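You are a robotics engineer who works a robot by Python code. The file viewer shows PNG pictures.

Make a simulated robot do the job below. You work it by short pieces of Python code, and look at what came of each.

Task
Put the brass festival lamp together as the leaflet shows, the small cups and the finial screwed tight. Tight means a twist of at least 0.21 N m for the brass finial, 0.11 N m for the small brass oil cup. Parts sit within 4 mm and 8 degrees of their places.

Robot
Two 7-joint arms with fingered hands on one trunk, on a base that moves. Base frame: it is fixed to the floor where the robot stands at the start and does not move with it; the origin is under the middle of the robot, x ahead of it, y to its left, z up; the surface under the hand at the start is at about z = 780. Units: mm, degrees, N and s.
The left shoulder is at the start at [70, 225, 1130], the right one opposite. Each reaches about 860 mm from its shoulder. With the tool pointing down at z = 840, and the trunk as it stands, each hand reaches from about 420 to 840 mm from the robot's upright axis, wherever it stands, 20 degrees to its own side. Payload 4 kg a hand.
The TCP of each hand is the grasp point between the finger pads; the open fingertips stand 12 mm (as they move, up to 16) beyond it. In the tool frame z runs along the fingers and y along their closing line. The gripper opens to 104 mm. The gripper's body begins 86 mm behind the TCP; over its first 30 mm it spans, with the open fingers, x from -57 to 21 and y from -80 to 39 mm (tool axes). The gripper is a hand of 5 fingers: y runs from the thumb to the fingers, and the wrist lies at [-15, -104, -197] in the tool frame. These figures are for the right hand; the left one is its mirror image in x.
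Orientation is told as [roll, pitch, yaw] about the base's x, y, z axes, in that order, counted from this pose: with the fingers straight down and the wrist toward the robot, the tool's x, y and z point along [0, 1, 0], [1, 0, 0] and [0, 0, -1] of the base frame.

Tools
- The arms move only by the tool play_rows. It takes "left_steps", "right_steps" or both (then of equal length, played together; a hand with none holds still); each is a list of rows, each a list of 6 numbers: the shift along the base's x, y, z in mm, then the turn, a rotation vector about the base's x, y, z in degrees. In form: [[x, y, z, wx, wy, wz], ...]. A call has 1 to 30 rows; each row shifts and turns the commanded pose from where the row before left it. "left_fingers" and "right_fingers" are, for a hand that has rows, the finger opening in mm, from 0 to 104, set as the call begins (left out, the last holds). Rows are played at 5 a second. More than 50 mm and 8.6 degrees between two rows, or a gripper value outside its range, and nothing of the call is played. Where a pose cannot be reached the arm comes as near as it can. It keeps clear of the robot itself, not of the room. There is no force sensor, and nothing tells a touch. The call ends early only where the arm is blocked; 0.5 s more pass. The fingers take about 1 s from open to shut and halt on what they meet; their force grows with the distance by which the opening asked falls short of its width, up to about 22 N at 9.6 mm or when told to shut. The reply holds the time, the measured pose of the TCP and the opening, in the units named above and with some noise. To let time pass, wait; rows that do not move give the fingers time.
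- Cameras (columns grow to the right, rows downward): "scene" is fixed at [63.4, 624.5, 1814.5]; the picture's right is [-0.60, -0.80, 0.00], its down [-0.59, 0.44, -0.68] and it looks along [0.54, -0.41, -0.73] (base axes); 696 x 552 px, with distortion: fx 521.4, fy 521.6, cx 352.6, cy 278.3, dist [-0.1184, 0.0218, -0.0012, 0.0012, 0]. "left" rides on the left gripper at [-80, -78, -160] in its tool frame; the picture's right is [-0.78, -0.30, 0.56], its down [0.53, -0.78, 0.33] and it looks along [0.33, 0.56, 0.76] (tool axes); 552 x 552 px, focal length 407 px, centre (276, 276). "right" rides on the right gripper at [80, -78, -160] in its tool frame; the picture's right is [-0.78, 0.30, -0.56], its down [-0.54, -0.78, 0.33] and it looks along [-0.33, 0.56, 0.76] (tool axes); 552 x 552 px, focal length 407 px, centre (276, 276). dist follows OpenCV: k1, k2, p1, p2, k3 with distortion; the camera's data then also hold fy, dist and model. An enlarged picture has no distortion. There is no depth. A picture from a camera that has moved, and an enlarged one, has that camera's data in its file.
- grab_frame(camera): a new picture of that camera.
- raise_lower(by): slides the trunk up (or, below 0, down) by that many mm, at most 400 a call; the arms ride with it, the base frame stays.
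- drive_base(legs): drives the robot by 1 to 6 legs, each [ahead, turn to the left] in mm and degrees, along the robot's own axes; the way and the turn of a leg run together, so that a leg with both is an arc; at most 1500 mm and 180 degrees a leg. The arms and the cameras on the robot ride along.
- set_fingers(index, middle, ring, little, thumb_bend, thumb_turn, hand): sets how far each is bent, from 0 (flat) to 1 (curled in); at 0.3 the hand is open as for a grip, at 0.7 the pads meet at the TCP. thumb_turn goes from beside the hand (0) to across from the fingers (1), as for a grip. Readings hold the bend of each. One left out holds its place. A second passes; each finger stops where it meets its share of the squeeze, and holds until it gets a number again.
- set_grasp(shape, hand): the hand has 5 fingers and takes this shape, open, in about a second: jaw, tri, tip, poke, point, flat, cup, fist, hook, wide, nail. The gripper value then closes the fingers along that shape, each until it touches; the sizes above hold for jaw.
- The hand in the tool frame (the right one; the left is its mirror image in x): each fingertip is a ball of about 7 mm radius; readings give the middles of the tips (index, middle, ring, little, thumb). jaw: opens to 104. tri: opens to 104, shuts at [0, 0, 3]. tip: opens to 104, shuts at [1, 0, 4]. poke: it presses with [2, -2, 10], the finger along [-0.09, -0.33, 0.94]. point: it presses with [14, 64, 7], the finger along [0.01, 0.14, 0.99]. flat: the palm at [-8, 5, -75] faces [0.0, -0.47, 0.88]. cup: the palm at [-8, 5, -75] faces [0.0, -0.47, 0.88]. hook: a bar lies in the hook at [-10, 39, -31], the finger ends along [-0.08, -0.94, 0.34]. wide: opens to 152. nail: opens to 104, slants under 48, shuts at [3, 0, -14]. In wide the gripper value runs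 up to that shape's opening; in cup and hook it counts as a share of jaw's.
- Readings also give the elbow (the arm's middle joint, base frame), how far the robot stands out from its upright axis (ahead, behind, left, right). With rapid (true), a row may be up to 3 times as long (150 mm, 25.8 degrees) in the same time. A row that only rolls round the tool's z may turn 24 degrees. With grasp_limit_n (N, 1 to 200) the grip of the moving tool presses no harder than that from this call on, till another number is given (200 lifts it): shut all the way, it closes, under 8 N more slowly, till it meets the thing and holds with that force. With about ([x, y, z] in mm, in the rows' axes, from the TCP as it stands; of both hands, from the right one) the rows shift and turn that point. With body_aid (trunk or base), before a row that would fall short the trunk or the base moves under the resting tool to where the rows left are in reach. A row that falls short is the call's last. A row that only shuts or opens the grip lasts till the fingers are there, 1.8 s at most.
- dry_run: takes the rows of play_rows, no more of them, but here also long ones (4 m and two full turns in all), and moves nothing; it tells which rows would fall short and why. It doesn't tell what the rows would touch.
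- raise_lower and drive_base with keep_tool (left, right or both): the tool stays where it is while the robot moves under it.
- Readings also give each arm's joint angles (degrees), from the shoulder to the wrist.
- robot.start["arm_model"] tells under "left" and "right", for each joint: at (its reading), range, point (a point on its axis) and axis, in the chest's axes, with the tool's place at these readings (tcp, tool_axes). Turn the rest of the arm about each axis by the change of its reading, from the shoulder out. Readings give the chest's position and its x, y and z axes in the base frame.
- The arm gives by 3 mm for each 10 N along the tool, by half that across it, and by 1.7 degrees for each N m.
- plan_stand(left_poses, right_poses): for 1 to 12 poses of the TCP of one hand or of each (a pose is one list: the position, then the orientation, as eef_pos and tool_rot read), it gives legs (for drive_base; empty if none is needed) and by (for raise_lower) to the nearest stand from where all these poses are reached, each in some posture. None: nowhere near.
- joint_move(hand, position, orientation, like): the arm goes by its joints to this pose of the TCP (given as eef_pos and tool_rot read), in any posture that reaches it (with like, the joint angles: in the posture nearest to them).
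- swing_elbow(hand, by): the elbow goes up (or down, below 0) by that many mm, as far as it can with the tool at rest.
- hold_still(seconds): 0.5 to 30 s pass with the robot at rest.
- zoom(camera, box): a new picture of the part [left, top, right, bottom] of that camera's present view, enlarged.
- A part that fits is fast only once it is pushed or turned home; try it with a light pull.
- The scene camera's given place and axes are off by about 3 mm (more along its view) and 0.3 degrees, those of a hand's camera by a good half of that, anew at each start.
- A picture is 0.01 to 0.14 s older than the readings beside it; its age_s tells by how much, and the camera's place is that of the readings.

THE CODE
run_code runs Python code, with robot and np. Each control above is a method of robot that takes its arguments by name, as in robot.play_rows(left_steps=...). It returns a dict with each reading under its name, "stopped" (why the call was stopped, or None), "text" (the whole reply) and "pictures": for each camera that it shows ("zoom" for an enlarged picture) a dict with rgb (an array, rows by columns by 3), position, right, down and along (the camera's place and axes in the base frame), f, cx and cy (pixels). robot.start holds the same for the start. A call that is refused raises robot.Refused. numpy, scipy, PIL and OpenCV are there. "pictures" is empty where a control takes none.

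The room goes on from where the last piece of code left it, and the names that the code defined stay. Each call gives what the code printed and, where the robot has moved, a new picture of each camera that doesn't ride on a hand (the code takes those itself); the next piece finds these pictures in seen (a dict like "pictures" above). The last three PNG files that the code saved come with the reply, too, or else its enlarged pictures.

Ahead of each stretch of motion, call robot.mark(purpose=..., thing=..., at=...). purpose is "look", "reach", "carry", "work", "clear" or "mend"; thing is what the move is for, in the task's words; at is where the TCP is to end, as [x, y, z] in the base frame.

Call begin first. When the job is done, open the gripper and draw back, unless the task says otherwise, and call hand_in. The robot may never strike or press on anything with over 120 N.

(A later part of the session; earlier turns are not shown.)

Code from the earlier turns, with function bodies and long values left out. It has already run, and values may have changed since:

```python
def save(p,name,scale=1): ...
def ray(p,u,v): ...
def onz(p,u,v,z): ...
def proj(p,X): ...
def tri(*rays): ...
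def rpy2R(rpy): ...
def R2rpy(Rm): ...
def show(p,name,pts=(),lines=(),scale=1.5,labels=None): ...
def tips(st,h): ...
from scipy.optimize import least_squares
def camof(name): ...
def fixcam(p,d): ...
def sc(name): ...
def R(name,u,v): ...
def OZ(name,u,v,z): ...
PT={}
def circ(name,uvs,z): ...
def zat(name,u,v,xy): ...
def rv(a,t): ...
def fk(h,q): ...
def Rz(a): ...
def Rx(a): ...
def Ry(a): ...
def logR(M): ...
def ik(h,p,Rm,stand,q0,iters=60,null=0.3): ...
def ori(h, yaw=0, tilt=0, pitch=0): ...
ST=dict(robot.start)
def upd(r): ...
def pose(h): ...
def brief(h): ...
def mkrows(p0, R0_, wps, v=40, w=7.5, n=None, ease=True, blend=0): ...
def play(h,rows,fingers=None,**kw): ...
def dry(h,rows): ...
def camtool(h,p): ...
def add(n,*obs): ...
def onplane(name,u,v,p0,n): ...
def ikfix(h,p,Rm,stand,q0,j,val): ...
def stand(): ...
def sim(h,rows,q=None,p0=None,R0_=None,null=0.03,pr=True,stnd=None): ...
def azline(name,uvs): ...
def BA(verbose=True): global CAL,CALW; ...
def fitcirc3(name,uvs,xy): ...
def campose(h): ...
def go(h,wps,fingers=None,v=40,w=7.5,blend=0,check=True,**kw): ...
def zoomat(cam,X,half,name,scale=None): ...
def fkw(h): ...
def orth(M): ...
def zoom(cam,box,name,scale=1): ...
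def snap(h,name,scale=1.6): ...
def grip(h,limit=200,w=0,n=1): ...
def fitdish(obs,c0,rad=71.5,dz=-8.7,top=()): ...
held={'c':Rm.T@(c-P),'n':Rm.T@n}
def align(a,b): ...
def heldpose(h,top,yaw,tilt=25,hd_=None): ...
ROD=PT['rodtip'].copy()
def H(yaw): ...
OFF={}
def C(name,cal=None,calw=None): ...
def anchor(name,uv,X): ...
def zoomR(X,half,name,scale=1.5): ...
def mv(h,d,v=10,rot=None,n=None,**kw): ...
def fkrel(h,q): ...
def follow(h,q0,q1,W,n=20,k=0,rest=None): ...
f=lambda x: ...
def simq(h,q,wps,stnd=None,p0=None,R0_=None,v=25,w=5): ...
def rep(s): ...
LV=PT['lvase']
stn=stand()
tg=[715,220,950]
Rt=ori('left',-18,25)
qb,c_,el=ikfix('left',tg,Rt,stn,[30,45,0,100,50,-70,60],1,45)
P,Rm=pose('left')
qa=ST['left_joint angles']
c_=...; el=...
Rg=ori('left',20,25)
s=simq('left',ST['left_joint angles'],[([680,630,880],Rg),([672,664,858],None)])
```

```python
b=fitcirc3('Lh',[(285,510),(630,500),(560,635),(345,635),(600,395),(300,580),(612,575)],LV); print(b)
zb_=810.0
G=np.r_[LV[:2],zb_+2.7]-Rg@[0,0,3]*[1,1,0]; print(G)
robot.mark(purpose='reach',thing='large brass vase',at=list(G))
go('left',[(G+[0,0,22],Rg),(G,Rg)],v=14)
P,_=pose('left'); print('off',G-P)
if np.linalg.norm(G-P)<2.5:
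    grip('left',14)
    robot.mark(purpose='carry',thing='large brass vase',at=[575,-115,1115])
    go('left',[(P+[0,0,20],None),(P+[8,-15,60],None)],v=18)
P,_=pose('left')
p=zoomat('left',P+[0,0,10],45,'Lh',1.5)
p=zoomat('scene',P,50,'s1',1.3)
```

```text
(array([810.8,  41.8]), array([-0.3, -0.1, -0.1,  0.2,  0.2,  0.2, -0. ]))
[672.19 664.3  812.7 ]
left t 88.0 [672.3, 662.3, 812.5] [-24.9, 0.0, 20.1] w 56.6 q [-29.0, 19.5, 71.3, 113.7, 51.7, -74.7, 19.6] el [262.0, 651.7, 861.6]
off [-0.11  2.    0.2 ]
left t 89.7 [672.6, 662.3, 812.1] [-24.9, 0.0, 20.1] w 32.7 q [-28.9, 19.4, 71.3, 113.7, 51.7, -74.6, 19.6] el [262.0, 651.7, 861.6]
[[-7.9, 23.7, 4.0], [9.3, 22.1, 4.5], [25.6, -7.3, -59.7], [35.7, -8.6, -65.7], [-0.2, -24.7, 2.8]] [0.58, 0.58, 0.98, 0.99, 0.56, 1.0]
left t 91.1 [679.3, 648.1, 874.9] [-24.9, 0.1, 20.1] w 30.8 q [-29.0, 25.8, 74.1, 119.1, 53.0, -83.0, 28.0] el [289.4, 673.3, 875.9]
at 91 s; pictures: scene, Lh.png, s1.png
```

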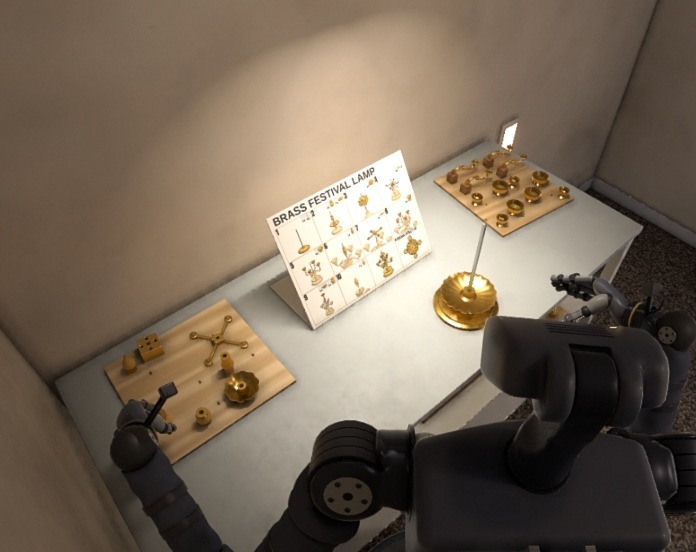

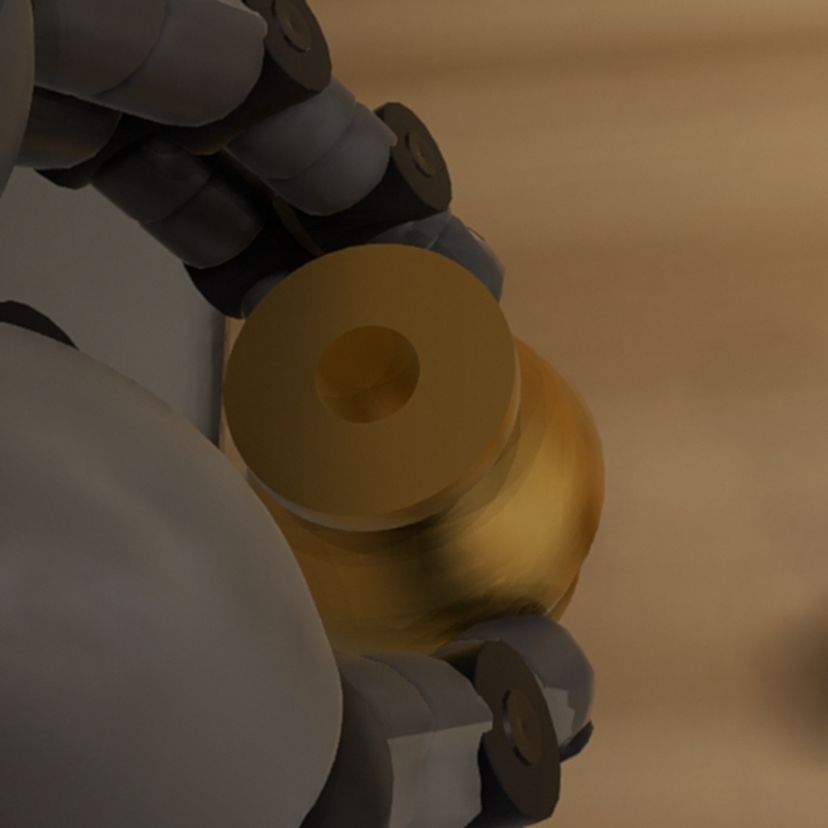

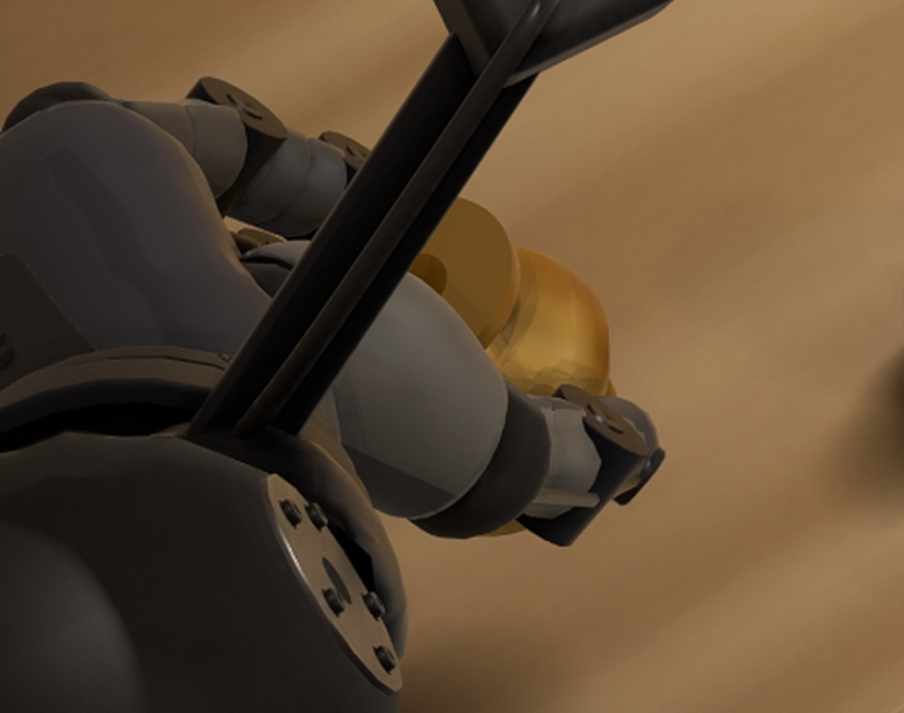

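```python
def fitrev(rings,c0,n0=(0,0),pts=(),prior=None):
    # rings: (picture, [uv], diameter, dz from top); pts: (picture, uv, dz)
    def f(x):
        n=np.array([x[3],x[4],1.]); n/=np.linalg.norm(n); out=[]
        for name,uvs,dia,dz in rings:
            cc=x[:3]+n*dz; c_=C(name); s_=sc(name)
            e1=np.cross(n,[1,0,0]); e1/=np.linalg.norm(e1); e2=np.cross(n,e1); th=np.linspace(0,2*np.pi,721)
            uvr=proj(c_,cc+dia/2*(np.outer(np.cos(th),e1)+np.outer(np.sin(th),e2)))*s_; k=np.linalg.norm(cc-c_['position'])/c_['f']/s_
            for uv in uvs:
                i=np.argmin(((uvr[:-1]-uv)**2).sum(1)); t=uvr[i+1]-uvr[i-1 if i else -2]; t/=np.linalg.norm(t); d=np.array(uv)-uvr[i]; out.append((d[0]*t[1]-d[1]*t[0])*k)
        for name,uv,dz in pts:
            cc=x[:3]+n*dz; c_=C(name); s_=sc(name); out+=list((proj(c_,cc)*s_-uv)*np.linalg.norm(cc-c_['position'])/c_['f']/s_*1.5)
        if prior is not None: out.append((x[2]-prior[0])*prior[1])
        return np.array(out)
    s=least_squares(f,np.r_[c0,n0],diff_step=None,x_scale=[1,1,1,.02,.02]); x=s.x; n=np.array([x[3],x[4],1.]); n/=np.linalg.norm(n)
    print('top',x[:3],'axis',n,'lean %.1f'%np.degrees(np.arccos(n[2])),'res',s.fun.round(1))
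    return x[:3],n
def sethold(h,c,n):
    global held
    P,Rm=pose(h); held={'c':Rm.T@(c-P),'n':Rm.T@n}; print('in tool',held,'angle to tool axis %.1f'%np.degrees(np.arccos(-held['n'][2])))
P,Rm=pose('left')
c,n=fitrev([('Lh',[(224,395),(385,244),(515,365),(365,515),(265,290),(480,285),(470,470),(270,485)],30.6,0),('Lh',[(605,485),(575,385),(590,545),(545,610),(530,345)],41.8,-27),('s1',[(462,198),(505,228),(518,275),(495,332)],30.6,0)],P+[0,0,25],pts=[('Lh',(367,374),0)])
sethold('left',c,n)
```

```text
top [679.31 649.88 898.95] axis [0. 0. 1.] lean 0.3 res [-0.3 -0.2  1.   1.  -0.8  0.6  1.2  0.5 -0.4 -0.1 -0.3 -0.3  0.3  0.  -0.7 -1.7 -2.   1.1  0.7]
in tool {'c': array([ -8.61,   0.58, -22.52]), 'n': array([-0.42,  0.  , -0.91])} angle to tool axis 25.0
at 91 s; pictures: none, as the robot has not moved
```

```python
print(circ('s4',[(347,360),(510,210),(614,300),(455,450),(400,255),(570,410),(380,425),(580,235)],LV[2]))
rg=[('Lh',[(224,395),(385,244),(515,365),(365,515),(265,290),(480,285),(470,470),(270,485)],30.8,0),('Lh',[(605,485),(575,385),(590,545),(545,610),(530,345)],41.8,-27)]
rs=[('s1',[(462,198),(505,228),(518,275),(495,332)],30.8,0)]
for n0 in ((0.01,0.01),(0.05,0.2)):
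    c,n=fitrev(rg,P+[0,0,25],n0,pts=[('Lh',(367,374),0)])
    c,n=fitrev(rg+rs,P+[0,0,25],n0,pts=[('Lh',(367,374),0)])
sethold('left',c,n)
```

```text
(array([671.74, 662.87, 837.69]), np.float64(30.4), array([ 0.3,  0. , -0.2, -0.5,  0.4,  0.9, -0.5, -0.5]))
top [680.53 650.91 897.61] axis [0.05 0.05 1.  ] lean 4.1 res [ 0.1 -0.   0.1  0.  -0.5  0.5 -0.2  0.5 -0.1 -0.  -0.  -0.1  0.   0.  -0.1]
top [679.57 650.   898.44] axis [0.01 0.   1.  ] lean 0.6 res [-0.3 -0.1  1.   1.  -0.8  0.7  1.2  0.5 -0.4 -0.1 -0.2 -0.3  0.3  0.  -0.7 -1.7 -2.   1.1  0.6]
top [680.53 650.91 897.61] axis [0.05 0.05 1.  ] lean 4.1 res [ 0.1 -0.   0.1  0.  -0.5  0.5 -0.2  0.5 -0.1 -0.  -0.  -0.1  0.   0.  -0.1]
top [679.57 650.   898.44] axis [0.01 0.   1.  ] lean 0.6 res [-0.3 -0.1  1.   1.  -0.8  0.7  1.2  0.5 -0.4 -0.1 -0.2 -0.3  0.3  0.  -0.7 -1.7 -2.   1.1  0.6]
in tool {'c': array([ -8.38,   0.87, -22.06]), 'n': array([-0.42,  0.01, -0.91])} angle to tool axis 24.8
at 91 s; pictures: none, as the robot has not moved
```

```python
c,n=fitrev(rg,P+[0,0,25],(0.01,0.01),pts=[('Lh',(367,374),0)]); sethold('left',c,n)
RODL=ROD+[1.2,-1.8,-2]     # the rod's tip as the left hand's readings place it
Pt,Rt=heldpose('left',RODL+[0,0,48.5+15],-55); print(Pt,R2rpy(Rt))
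wps=[([730,330,955],H(-25)),([645,30,1085],H(-55)),(Pt+[10,22,8],Rt),(Pt,Rt)]
s=simq('left',ST['left_joint angles'],wps+[(Pt-[0,0,250],None)]); print(rep(s))
robot.mark(purpose='carry',thing='large brass vase',at=list(Pt))
if s['mg'].min()>12: go('left',wps,v=42,blend=2)
P,Rm=pose('left')
p=zoomat('left',P+[0,0,10],45,'Lh',1.5)
p=zoomat('scene',ROD+[0,0,30],50,'s1',1.5)
p=zoomat('right',ROD+[0,0,28],42,'Rm',1.8)
```

```text
top [680.53 650.91 897.61] axis [0.05 0.05 1.  ] lean 4.1 res [ 0.1 -0.   0.1  0.  -0.5  0.5 -0.2  0.5 -0.1 -0.  -0.  -0.1  0.   0.  -0.1]
in tool {'c': array([ -7.55,   2.08, -21.53]), 'n': array([-0.39,  0.06, -0.92])} angle to tool axis 23.5
[ 574.96 -116.77 1112.87] [-23.22  -3.62 -55.06]
q [ 54.  10. -47.  75.  43. -62.  34.] margins [ 37.  29.  73.  20.  98.  24. 132.] err 0 minJ6 62 el_end [530. 325. 949.] ymax 680 zmin 877
left t 95.9 [578.3, -118.4, 1111.0] [-23.1, -3.8, -54.9] w 31.0 q [79.5, 5.1, -38.8, 70.3, 51.6, -84.5, 37.5] el [553.7, 272.0, 1087.8]
at 96 s; pictures: scene, Lh.png, s1.png, Rm.png
```

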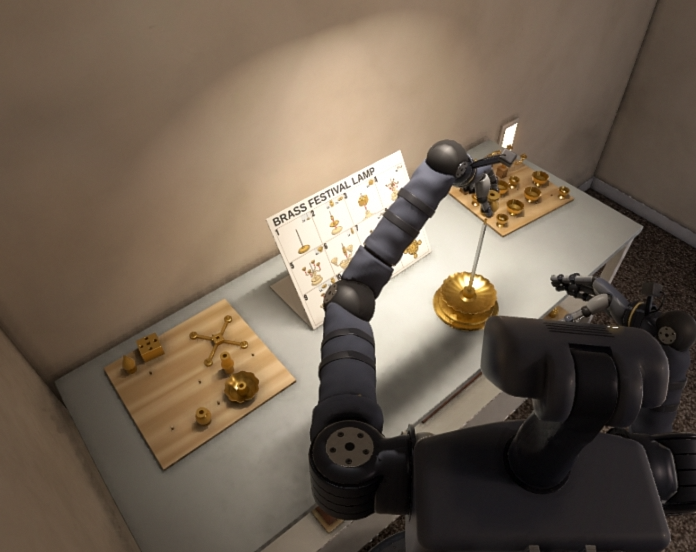

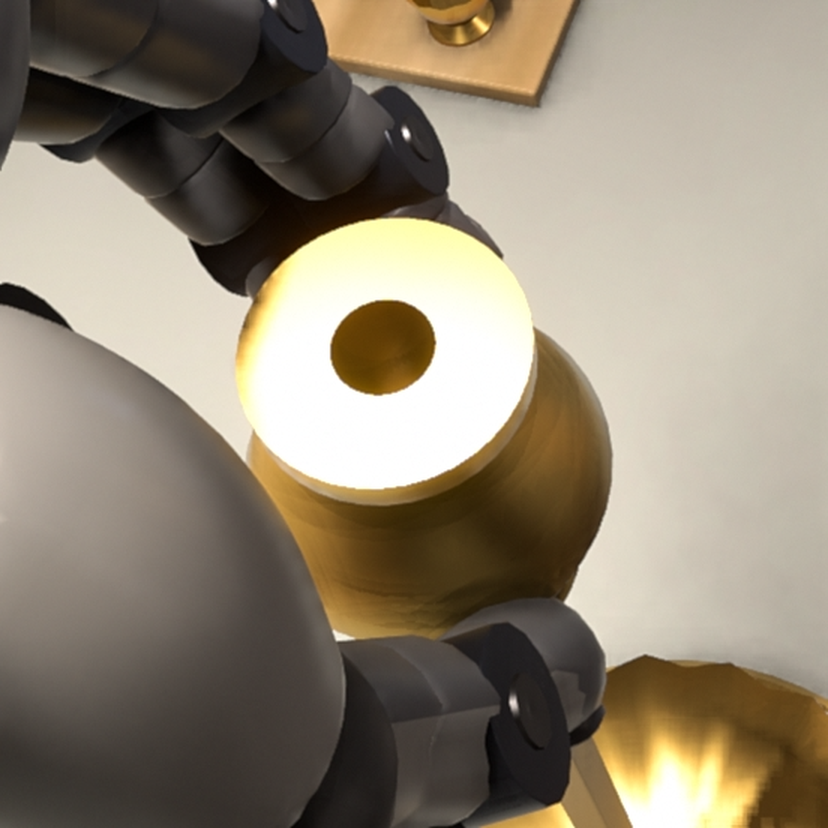

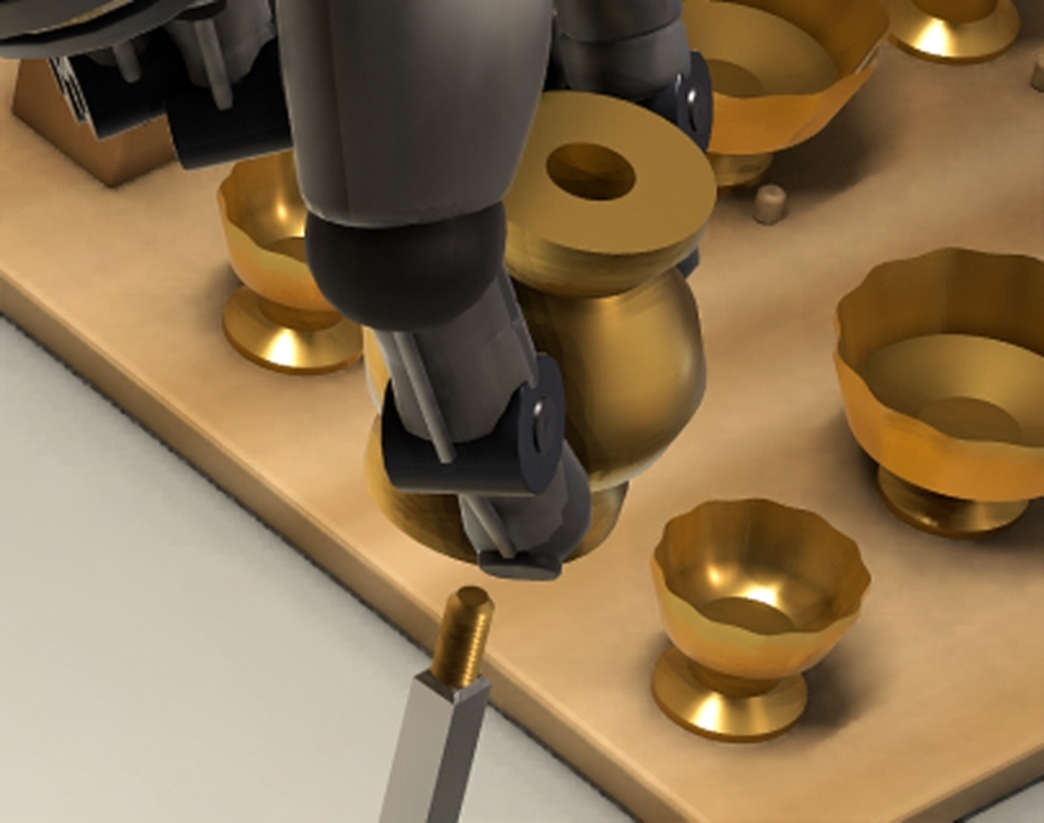

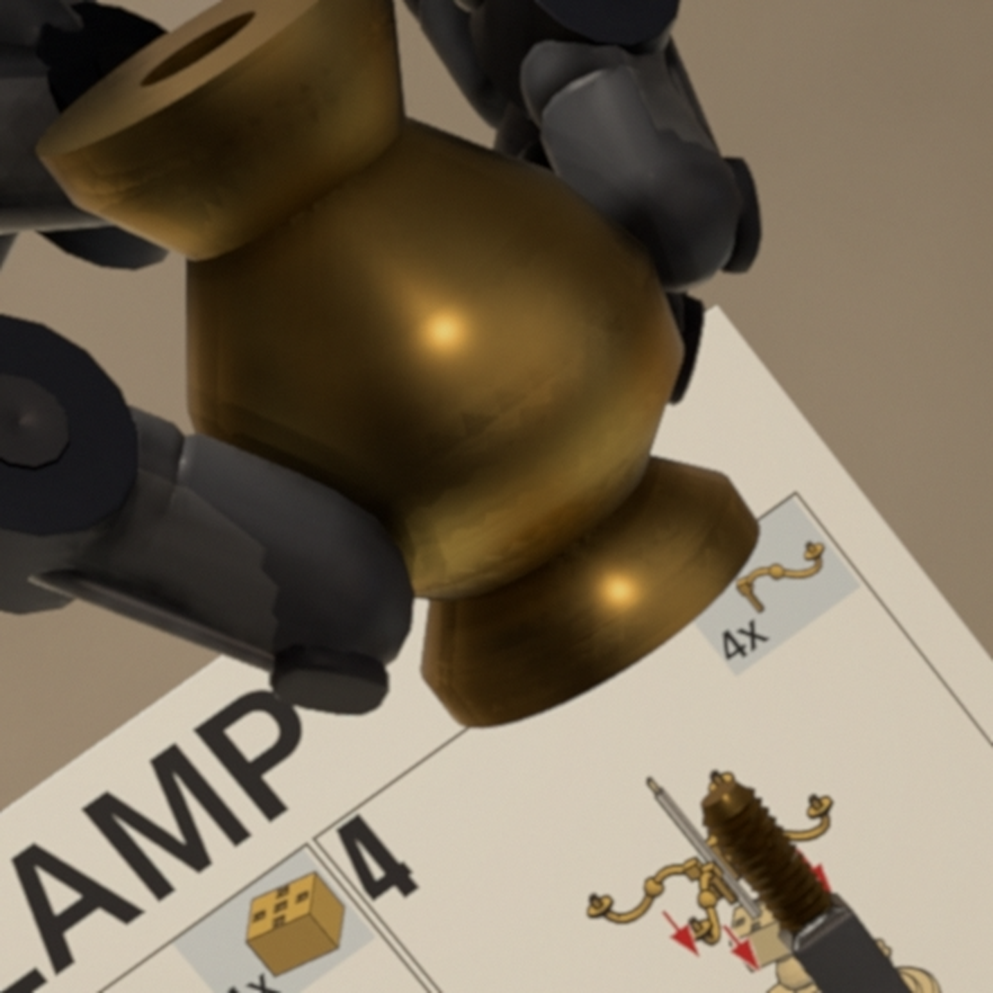

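```python
print(anchor('Rm',(720,788),ROD),anchor('s1',(471,595),ROD))
top=tri(R('Rm',198,48),R('s1',590,171)); print(top)
c,n=fitrev([('Rm',[(470,727),(560,705),(660,648),(759,535)],31.4,-48.5),('s1',[(385,515),(440,553),(600,545),(626,492)],31.4,-48.5)],top[0],(0.01,0.01),pts=[('Rm',(198,48),0),('s1',(590,171),0)])
print('bottom - rod',c-48.5*n-ROD)
c3,n3=fitrev([('Lh',[(236,370),(398,218),(533,335),(372,489),(280,262),(495,255),(488,445),(280,455)],30.6,0),('Lh',[(612,460),(580,365),(598,525),(545,335),(247,462),(335,630)],41.8,-27)],P+[0,0,25],(0.01,0.01),pts=[('Lh',(383,347),0)])
```

```text
[-0.02 -0.22 -0.09] [-0.26 -0.06 -0.13]
(array([ 574.41, -116.33, 1140.5 ]), [0.25, 0.25])
top [ 574.31 -116.34 1139.8 ] axis [-0.03 -0.02  1.  ] lean 2.3 res [-0.7 -1.1 -1.3 -0.6 -0.4 -0.2  0.4 -0.3  1.   0.8 -0.3  1.3]
bottom - rod [ 0.61 -0.7  17.12]
top [ 578.1  -118.38 1134.91] axis [-0.04 -0.04  1.  ] lean 3.3 res [ 0.2 -0.   0.2 -0.  -0.3  0.2 -0.2  0.3 -0.  -0.2  0.1  0.1  0.1 -0.2 -0.  -0.1]
at 96 s; pictures: none, as the robot has not moved
```

```python
for Hh,dd in ((50,31.4),(50.5,31.4)):
    c,n=fitrev([('Rm',[(470,727),(560,705),(660,648),(759,535)],dd,-Hh),('s1',[(385,515),(440,553),(600,545),(626,492)],dd,-Hh)],top[0],(0.01,0.01),pts=[('Rm',(198,48),0),('s1',(590,171),0)]); print(c-Hh*n-ROD)
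def correct(h,pt,n,target,v=8,**kw):
    # move the held point pt to target while its axis n is set upright
    P,Rm=pose(h); A=align(n,np.array([0,0,1.])); Pn=np.array(target)+A@(P-pt)
    return mv(h,Pn-P,v=v,rot=np.degrees(logR(A)),**kw)
n=n*0.7+n3*0.3; n/=np.linalg.norm(n); bot=c-50.5*n
correct('left',bot,n,ROD+[0,0,3])
p=zoomat('scene',ROD+[0,0,22],45,'s2',1.3); OFF['s2']=OFF['s1']; show(C('s2'),'s2',[ROD],[[ROD-[0,0,60],ROD+[0,0,70]]],scale=1.3)
p=zoomR(ROD+[0,0,24],42,'Rn',1.6); show(C('Rn'),'Rn',[ROD],[[ROD-[0,0,60],ROD+[0,0,70]]],scale=1.6)
```

```text
top [ 574.38 -116.27 1140.47] axis [-0.04 -0.01  1.  ] lean 2.5 res [-0.4 -0.1 -0.2  0.3 -0.1  0.2  0.4 -0.5 -0.  -0.4 -0.3  0.4]
[ 1.17 -1.3  16.3 ]
top [ 574.38 -116.25 1140.69] axis [-0.05 -0.    1.  ] lean 2.7 res [-0.3  0.3  0.1  0.6  0.   0.3  0.4 -0.6 -0.4 -0.8 -0.2  0.2]
[ 1.36 -1.47 16.02]
left t 96.8 [576.0, -119.2, 1098.2] [-25.8, -2.9, -54.5] w 30.3 q [77.1, 5.6, -37.9, 71.2, 52.3, -83.6, 38.2] el [553.9, 272.4, 1074.1]
at 97 s; pictures: scene, s2.png, Rn.png
```

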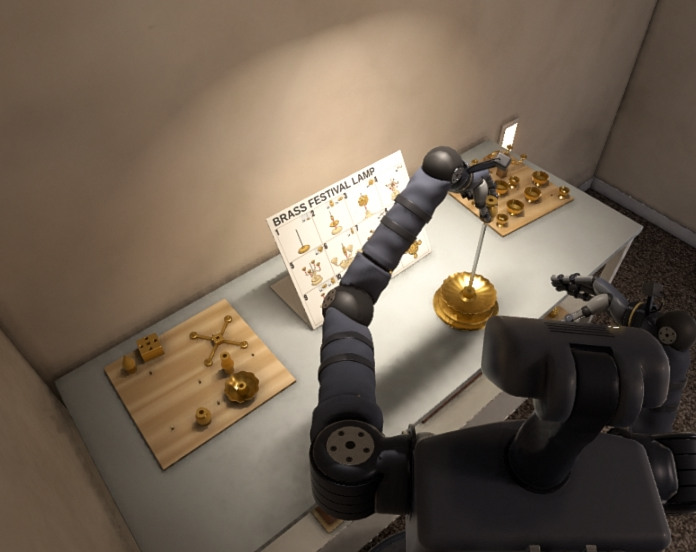

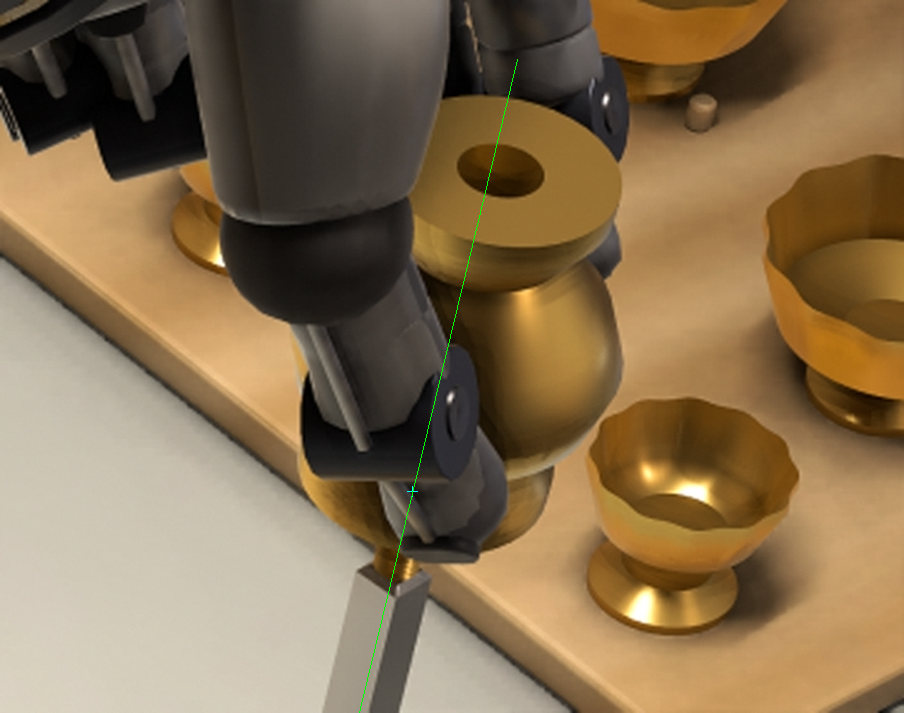

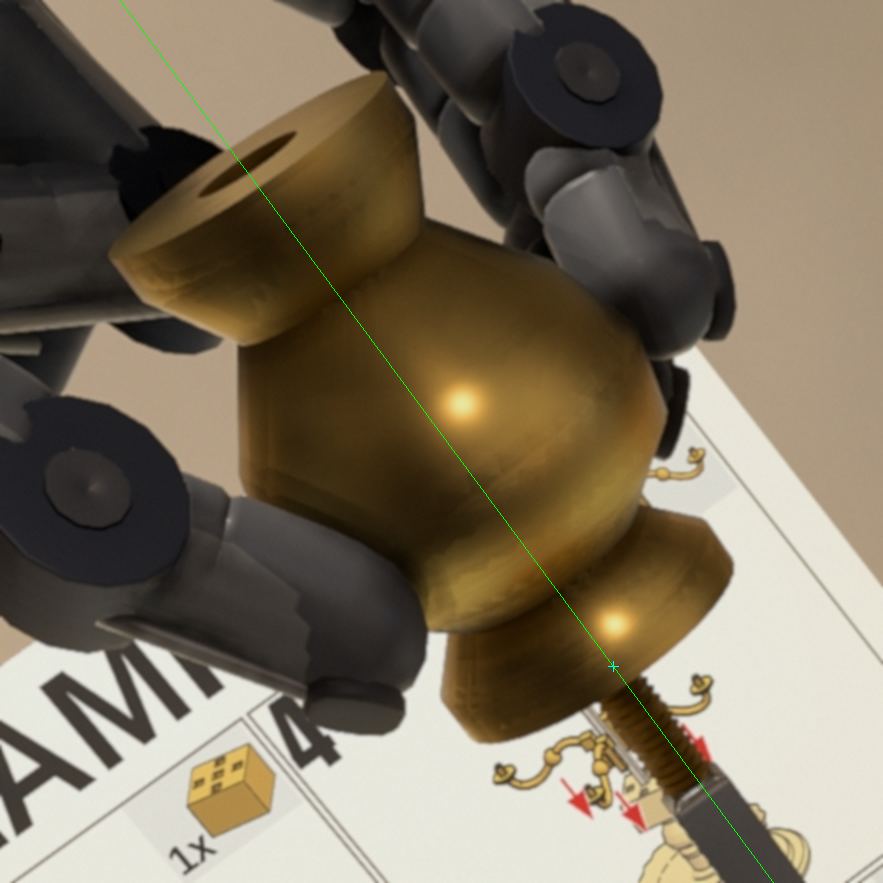

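```python
top=tri(R('Rn',249,163),R('s2',500,170))[0]; d=ROD-top; print(top,d)
robot.mark(purpose='carry',thing='large brass vase',at=[577,-119,863])
mv('left',[d[0],d[1],-26],v=6)
P1,_=pose('left')
mv('left',[0,0,-50],v=13); print(ST['left_fingertips'])
p=zoomat('scene',ROD+[0,0,-25],55,'s2',1.2); OFF['s2']=OFF['s1']; show(C('s2'),'s2',[ROD],[[ROD-[0,0,160],ROD+[0,0,30]]],scale=1.2)
p=zoomR(ROD+[0,0,-25],50,'Rn',1.4); show(C('Rn'),'Rn',[ROD],[[ROD-[0,0,160],ROD+[0,0,30]]],scale=1.4)
```

```text
[ 574.68 -115.37 1126.66] [  0.71   0.76 -52.44]
left t 98.3 [576.8, -117.9, 1069.8] [-25.8, -2.9, -54.5] w 30.5 q [73.7, 6.7, -38.4, 73.8, 51.3, -82.1, 38.4] el [553.8, 281.6, 1055.5]
left t 99.7 [575.6, -118.3, 1020.5] [-25.8, -2.9, -54.6] w 30.9 q [67.6, 7.8, -39.7, 76.2, 49.1, -78.2, 37.8] el [550.1, 291.1, 1021.7]
[[-9.4, 21.7, 3.4], [8.2, 21.5, 4.6], [25.0, -4.4, -65.7], [37.5, -6.2, -70.8], [-0.2, -24.8, 3.0]]
at 100 s; pictures: scene, s2.png, Rn.png
```

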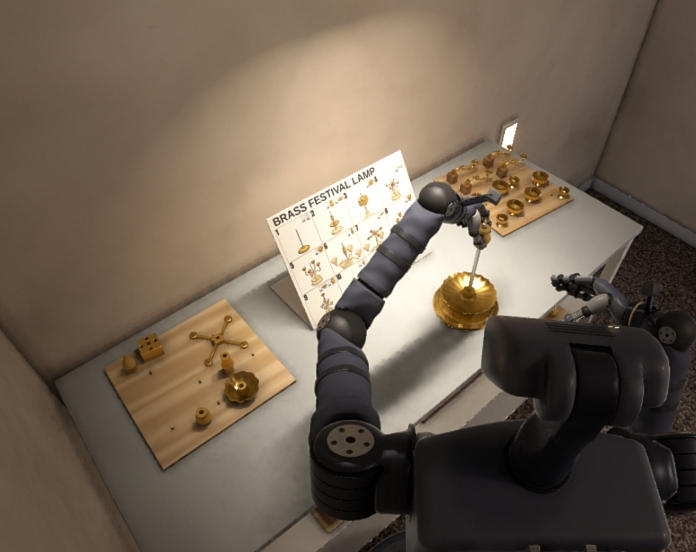

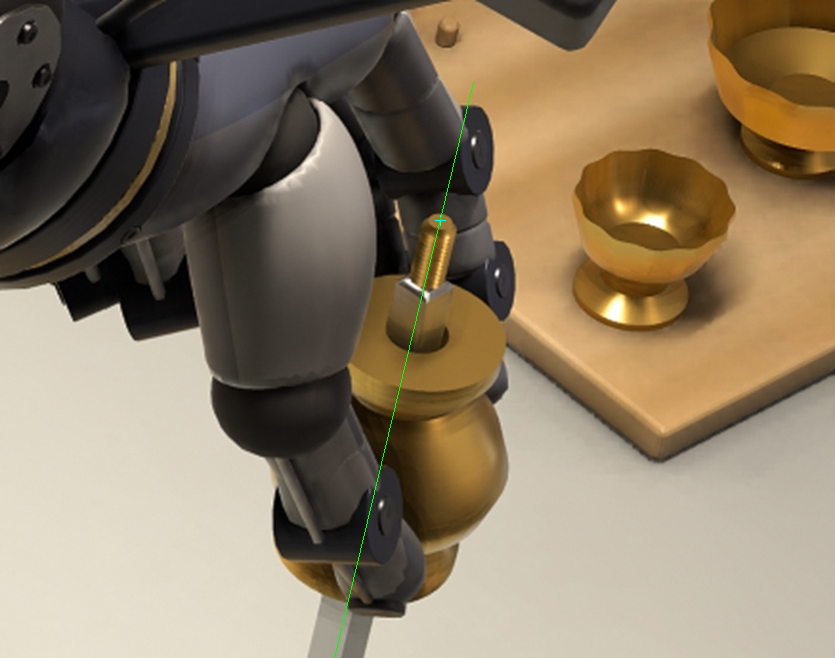

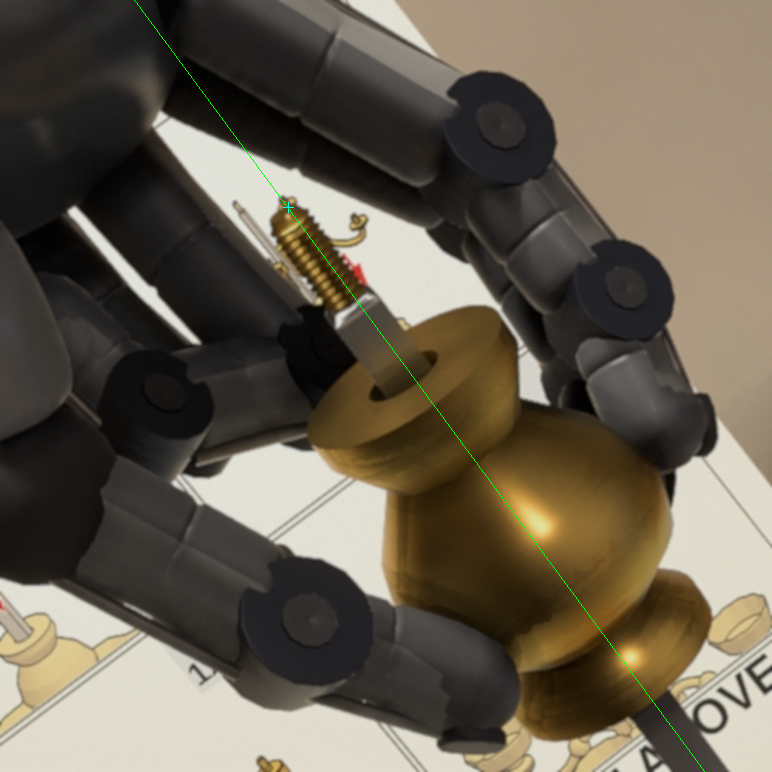

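```python
mv('left',[0.5,0.3,-148],v=24)
P,_=pose('left'); mv('left',[0,0,863-P[2]],v=5)
T=ROD*[1,1,0]+[0,0,891.5]
p=zoomR(T-[0,0,20],50,'Rn',1.3); show(C('Rn'),'Rn',[T],[[ROD-[0,0,240],ROD+[0,0,30]]],scale=1.3)
p=zoomat('scene',PT['hub'],45,'s4',1.3)
```

```text
left t 101.7 [576.3, -116.5, 874.8] [-25.8, -3.0, -54.6] w 30.9 q [53.1, 9.1, -42.8, 74.9, 43.7, -63.9, 33.1] el [525.0, 322.0, 948.8]
left t 102.8 [576.7, -118.2, 862.4] [-25.8, -2.9, -54.6] w 31.2 q [52.2, 9.0, -43.0, 73.8, 43.5, -62.4, 32.3] el [520.6, 326.7, 940.5]
at 103 s; pictures: scene, Rn.png, s4.png
```

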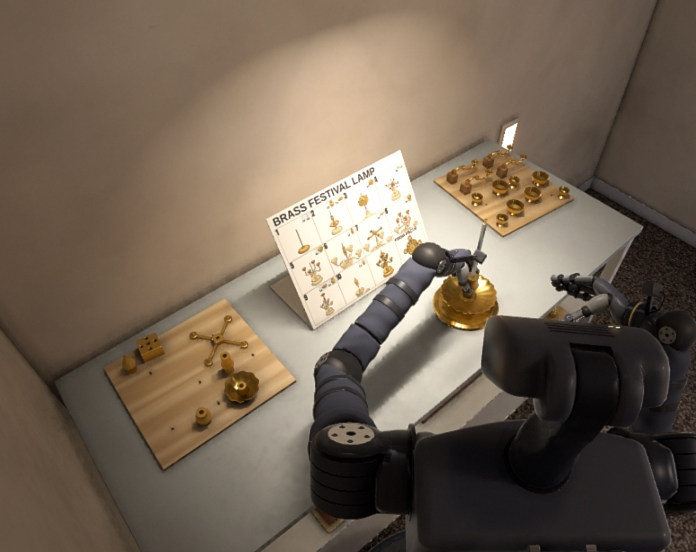

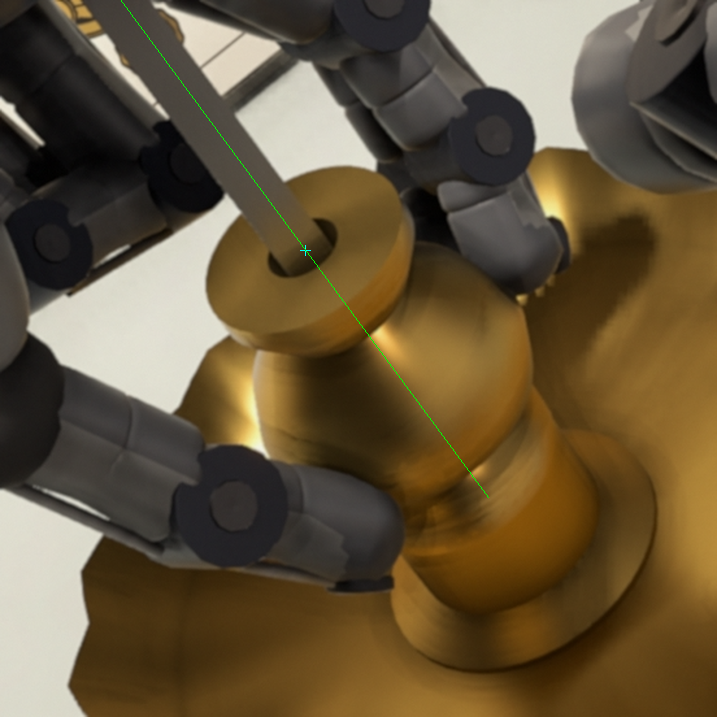

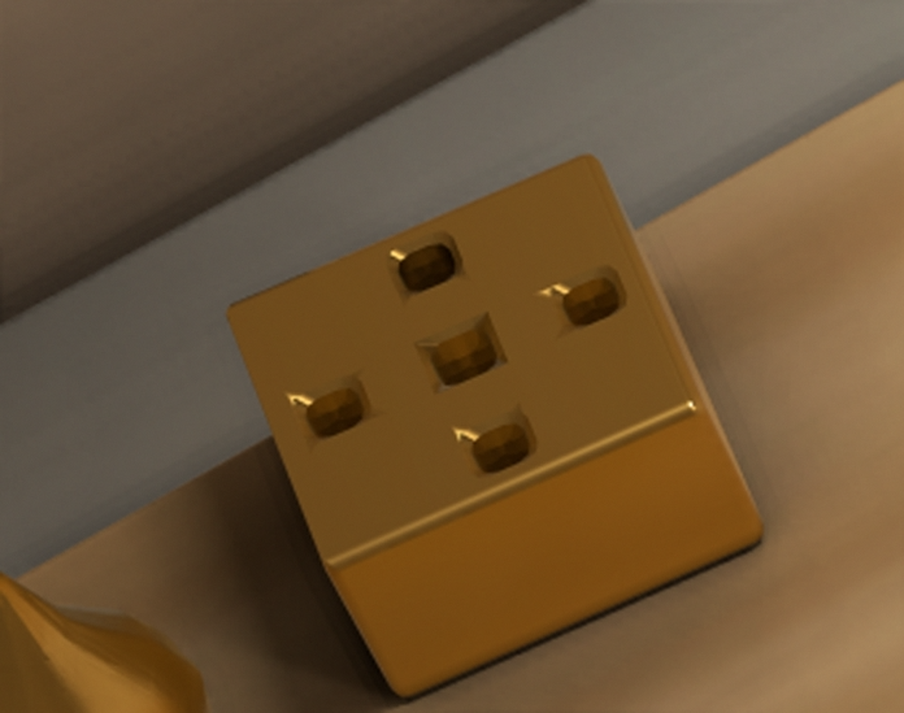

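```python
HB=PT['hub']; cs=np.array([OZ('s4',*uv,HB[2]) for uv in [(229,309),(595,153),(695,408),(331,567)]]); print(cs,cs.mean(0))
hyaw=np.mean([np.degrees(np.arctan2(*(cs[0]-cs[3])[[1,0]])),np.degrees(np.arctan2(*(cs[1]-cs[2])[[1,0]])),np.degrees(np.arctan2(*(cs[0]-cs[1])[[1,0]]))-90,np.degrees(np.arctan2(*(cs[3]-cs[2])[[1,0]]))-90]); print(hyaw)
Rg=ori('left',hyaw,25); G=np.r_[HB[:2],808.5]-Rg@[0,0,3]*[1,1,0]
P,Rm=pose('left')
wps=[(P+[30,25,12],None),(P+[65,90,45],None),([730,330,925],ori('left',-22,25)),(G+[-25,-25,70],Rg),(G+[0,0,42],Rg)]
s=simq('left',ST['left_joint angles'],wps+[(G,None)]); print(rep(s))
s2=simq('left',s['q'],[(G+[-15,-15,70],None),([740,330,960],ori('left',-3,25)),([640,20,1085],ori('left',1,25)),([585,-95,1115],None),([575,-115,1105],None),([575,-115,910],None)]); print(rep(s2))
if s['mg'].min()>12 and s['E'][:,1].max()<715:
    robot.mark(purpose='clear',thing='large brass vase',at=list(P+[65,90,45]))
    play('left',[[0]*6]*3,fingers=66)
    robot.mark(purpose='reach',thing='brass hub',at=list(G))
    go('left',wps,v=42,blend=1)
    p=zoomat('left',HB,50,'Lh',1.6); show(C('Lh'),'Lh',list(cs)+[HB],scale=1.6)
```

```text
[[949.89 616.54 817.97]
 [945.08 567.64 817.97]
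 [897.35 573.3  817.97]
 [902.09 620.99 817.97]] [923.6  594.62 817.97]
-5.844196900516742
q [ 15.  64.  10.  44.  86. -57. -13.] margins [ 51.  32. 104.  29.  77.  42. 127.] err 0 minJ6 57 el_end [ 524.  659. 1001.] ymax 708 zmin 944
q [-64. 187.  42.  79.  77. -51. 144.] margins [  2. -40.  92.  21.  68.  51.  28.] err 0 minJ6 48 el_end [ 491.  234. 1260.] ymax 719 zmin 1009
left t 110.1 [923.7, 597.8, 850.7] [-24.9, -0.2, -6.1] w 66.4 q [13.4, 67.3, 12.2, 47.9, 86.0, -60.1, -8.4] el [518.5, 670.2, 1017.7]
at 110 s; pictures: scene, Lh.png
```

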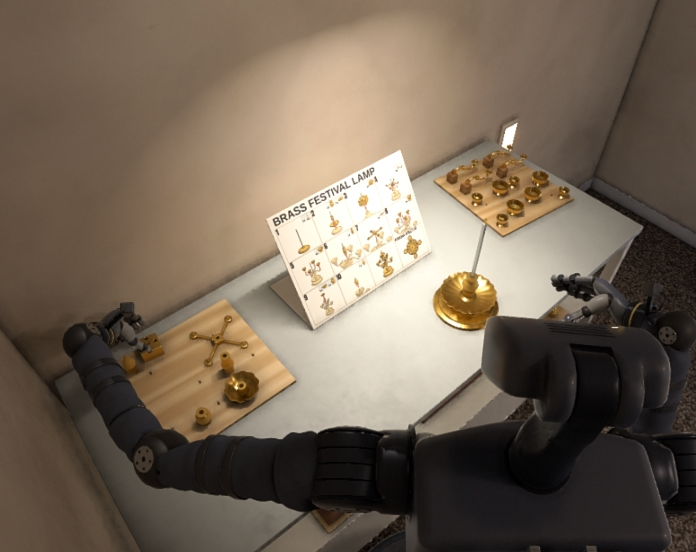

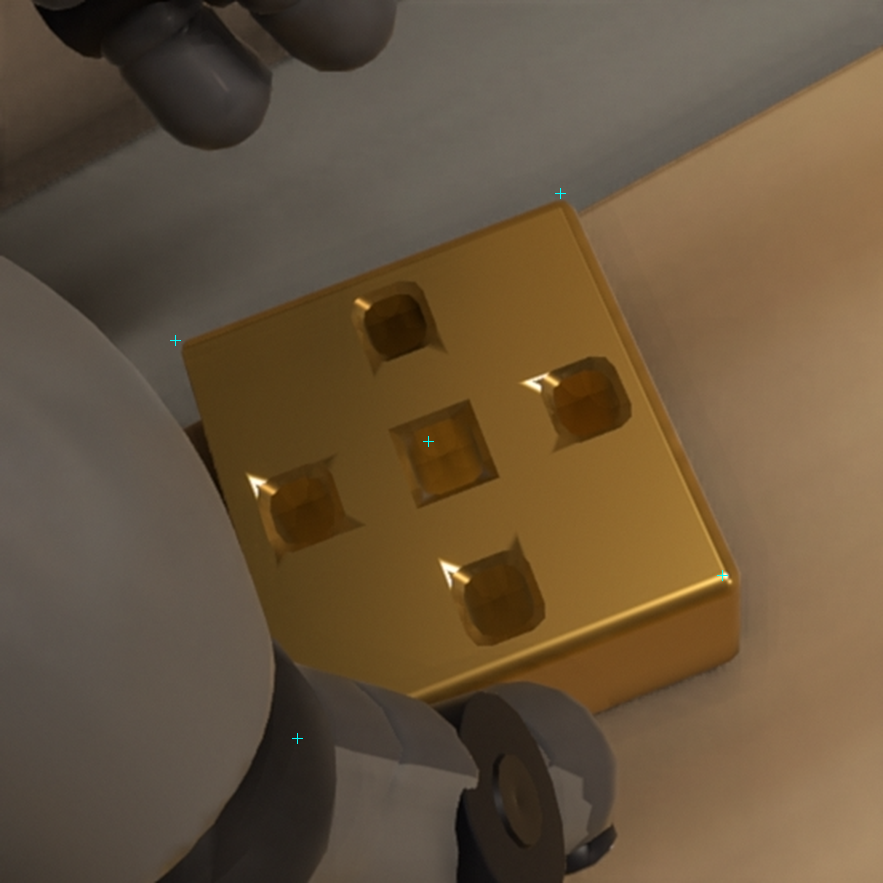

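```python
hc=OZ('Lh',444,454,HB[2]); hs=[OZ('Lh',*uv,HB[2]) for uv in [(397,324),(586,400),(497,598),(303,510)]]; print(hc,hs,np.degrees(np.arctan2(*(hs[0]-hs[2])[[1,0]])),np.degrees(np.arctan2(*(hs[3]-hs[1])[[1,0]]))-90,np.linalg.norm(hs[0]-hs[2]))
e=OZ('Lh',565,203,HB[2])-OZ('Lh',183,345,HB[2]); print(np.degrees(np.arctan2(-e[1],-e[0]))-90)
G=np.r_[hc[:2],808.5]-Rg@[0,0,3]*[1,1,0]+[0,0.5,0]
robot.mark(purpose='reach',thing='brass hub',at=list(G))
go('left',[(G+[0,0,20],Rg),(G,Rg)],v=14)
P,_=pose('left'); print('off',G-P)
if np.linalg.norm(G-P)<2.8:
    grip('left',200)
    robot.mark(purpose='carry',thing='brass hub',at=[575,-115,1105])
    go('left',[(P+[0,0,18],None),(P+[-6,-12,55],None)],v=16)
P,_=pose('left'); print(ST['left_fingertips'])
p=zoomat('left',P+[0,0,8],45,'Lh',1.6)
```

```text
[922.68 593.93 817.97] [array([939.25, 592.07, 817.97]), array([920.97, 576.97, 817.97]), array([905.82, 595.72, 817.97]), array([924.13, 610.83, 817.97])] -6.22729852091512 -5.3175629253626795 33.63244324412565
-6.111496057309566
left t 111.5 [923.7, 595.8, 808.0] [-25.1, -0.1, -5.6] w 66.4 q [15.1, 63.4, 11.1, 43.6, 85.0, -57.2, -12.7] el [521.7, 658.9, 997.4]
off [-0.89 -0.11  0.5 ]
left t 112.8 [923.7, 595.8, 807.7] [-25.1, 0.0, -5.6] w 46.4 q [15.0, 63.4, 11.1, 43.7, 85.1, -57.2, -12.7] el [521.9, 658.7, 999.2]
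[[-7.6, 29.5, 3.6], [9.0, 28.9, 3.4], [24.6, -7.8, -57.5], [36.8, -8.1, -62.8], [0.0, -31.2, 3.4]] [0.53, 0.53, 0.96, 0.97, 0.5, 1.0]
left t 114.9 [917.2, 584.1, 863.6] [-25.1, 0.0, -5.6] w 39.7 q [6.5, 68.9, 15.2, 55.5, 86.1, -59.1, -1.4] el [512.2, 681.4, 1018.4]
[[-8.6, 28.0, 4.5], [8.7, 26.8, 3.1], [24.9, -5.2, -65.4], [37.2, -5.0, -70.0], [0.0, -31.2, 3.4]]
at 115 s; pictures: scene, Lh.png
```

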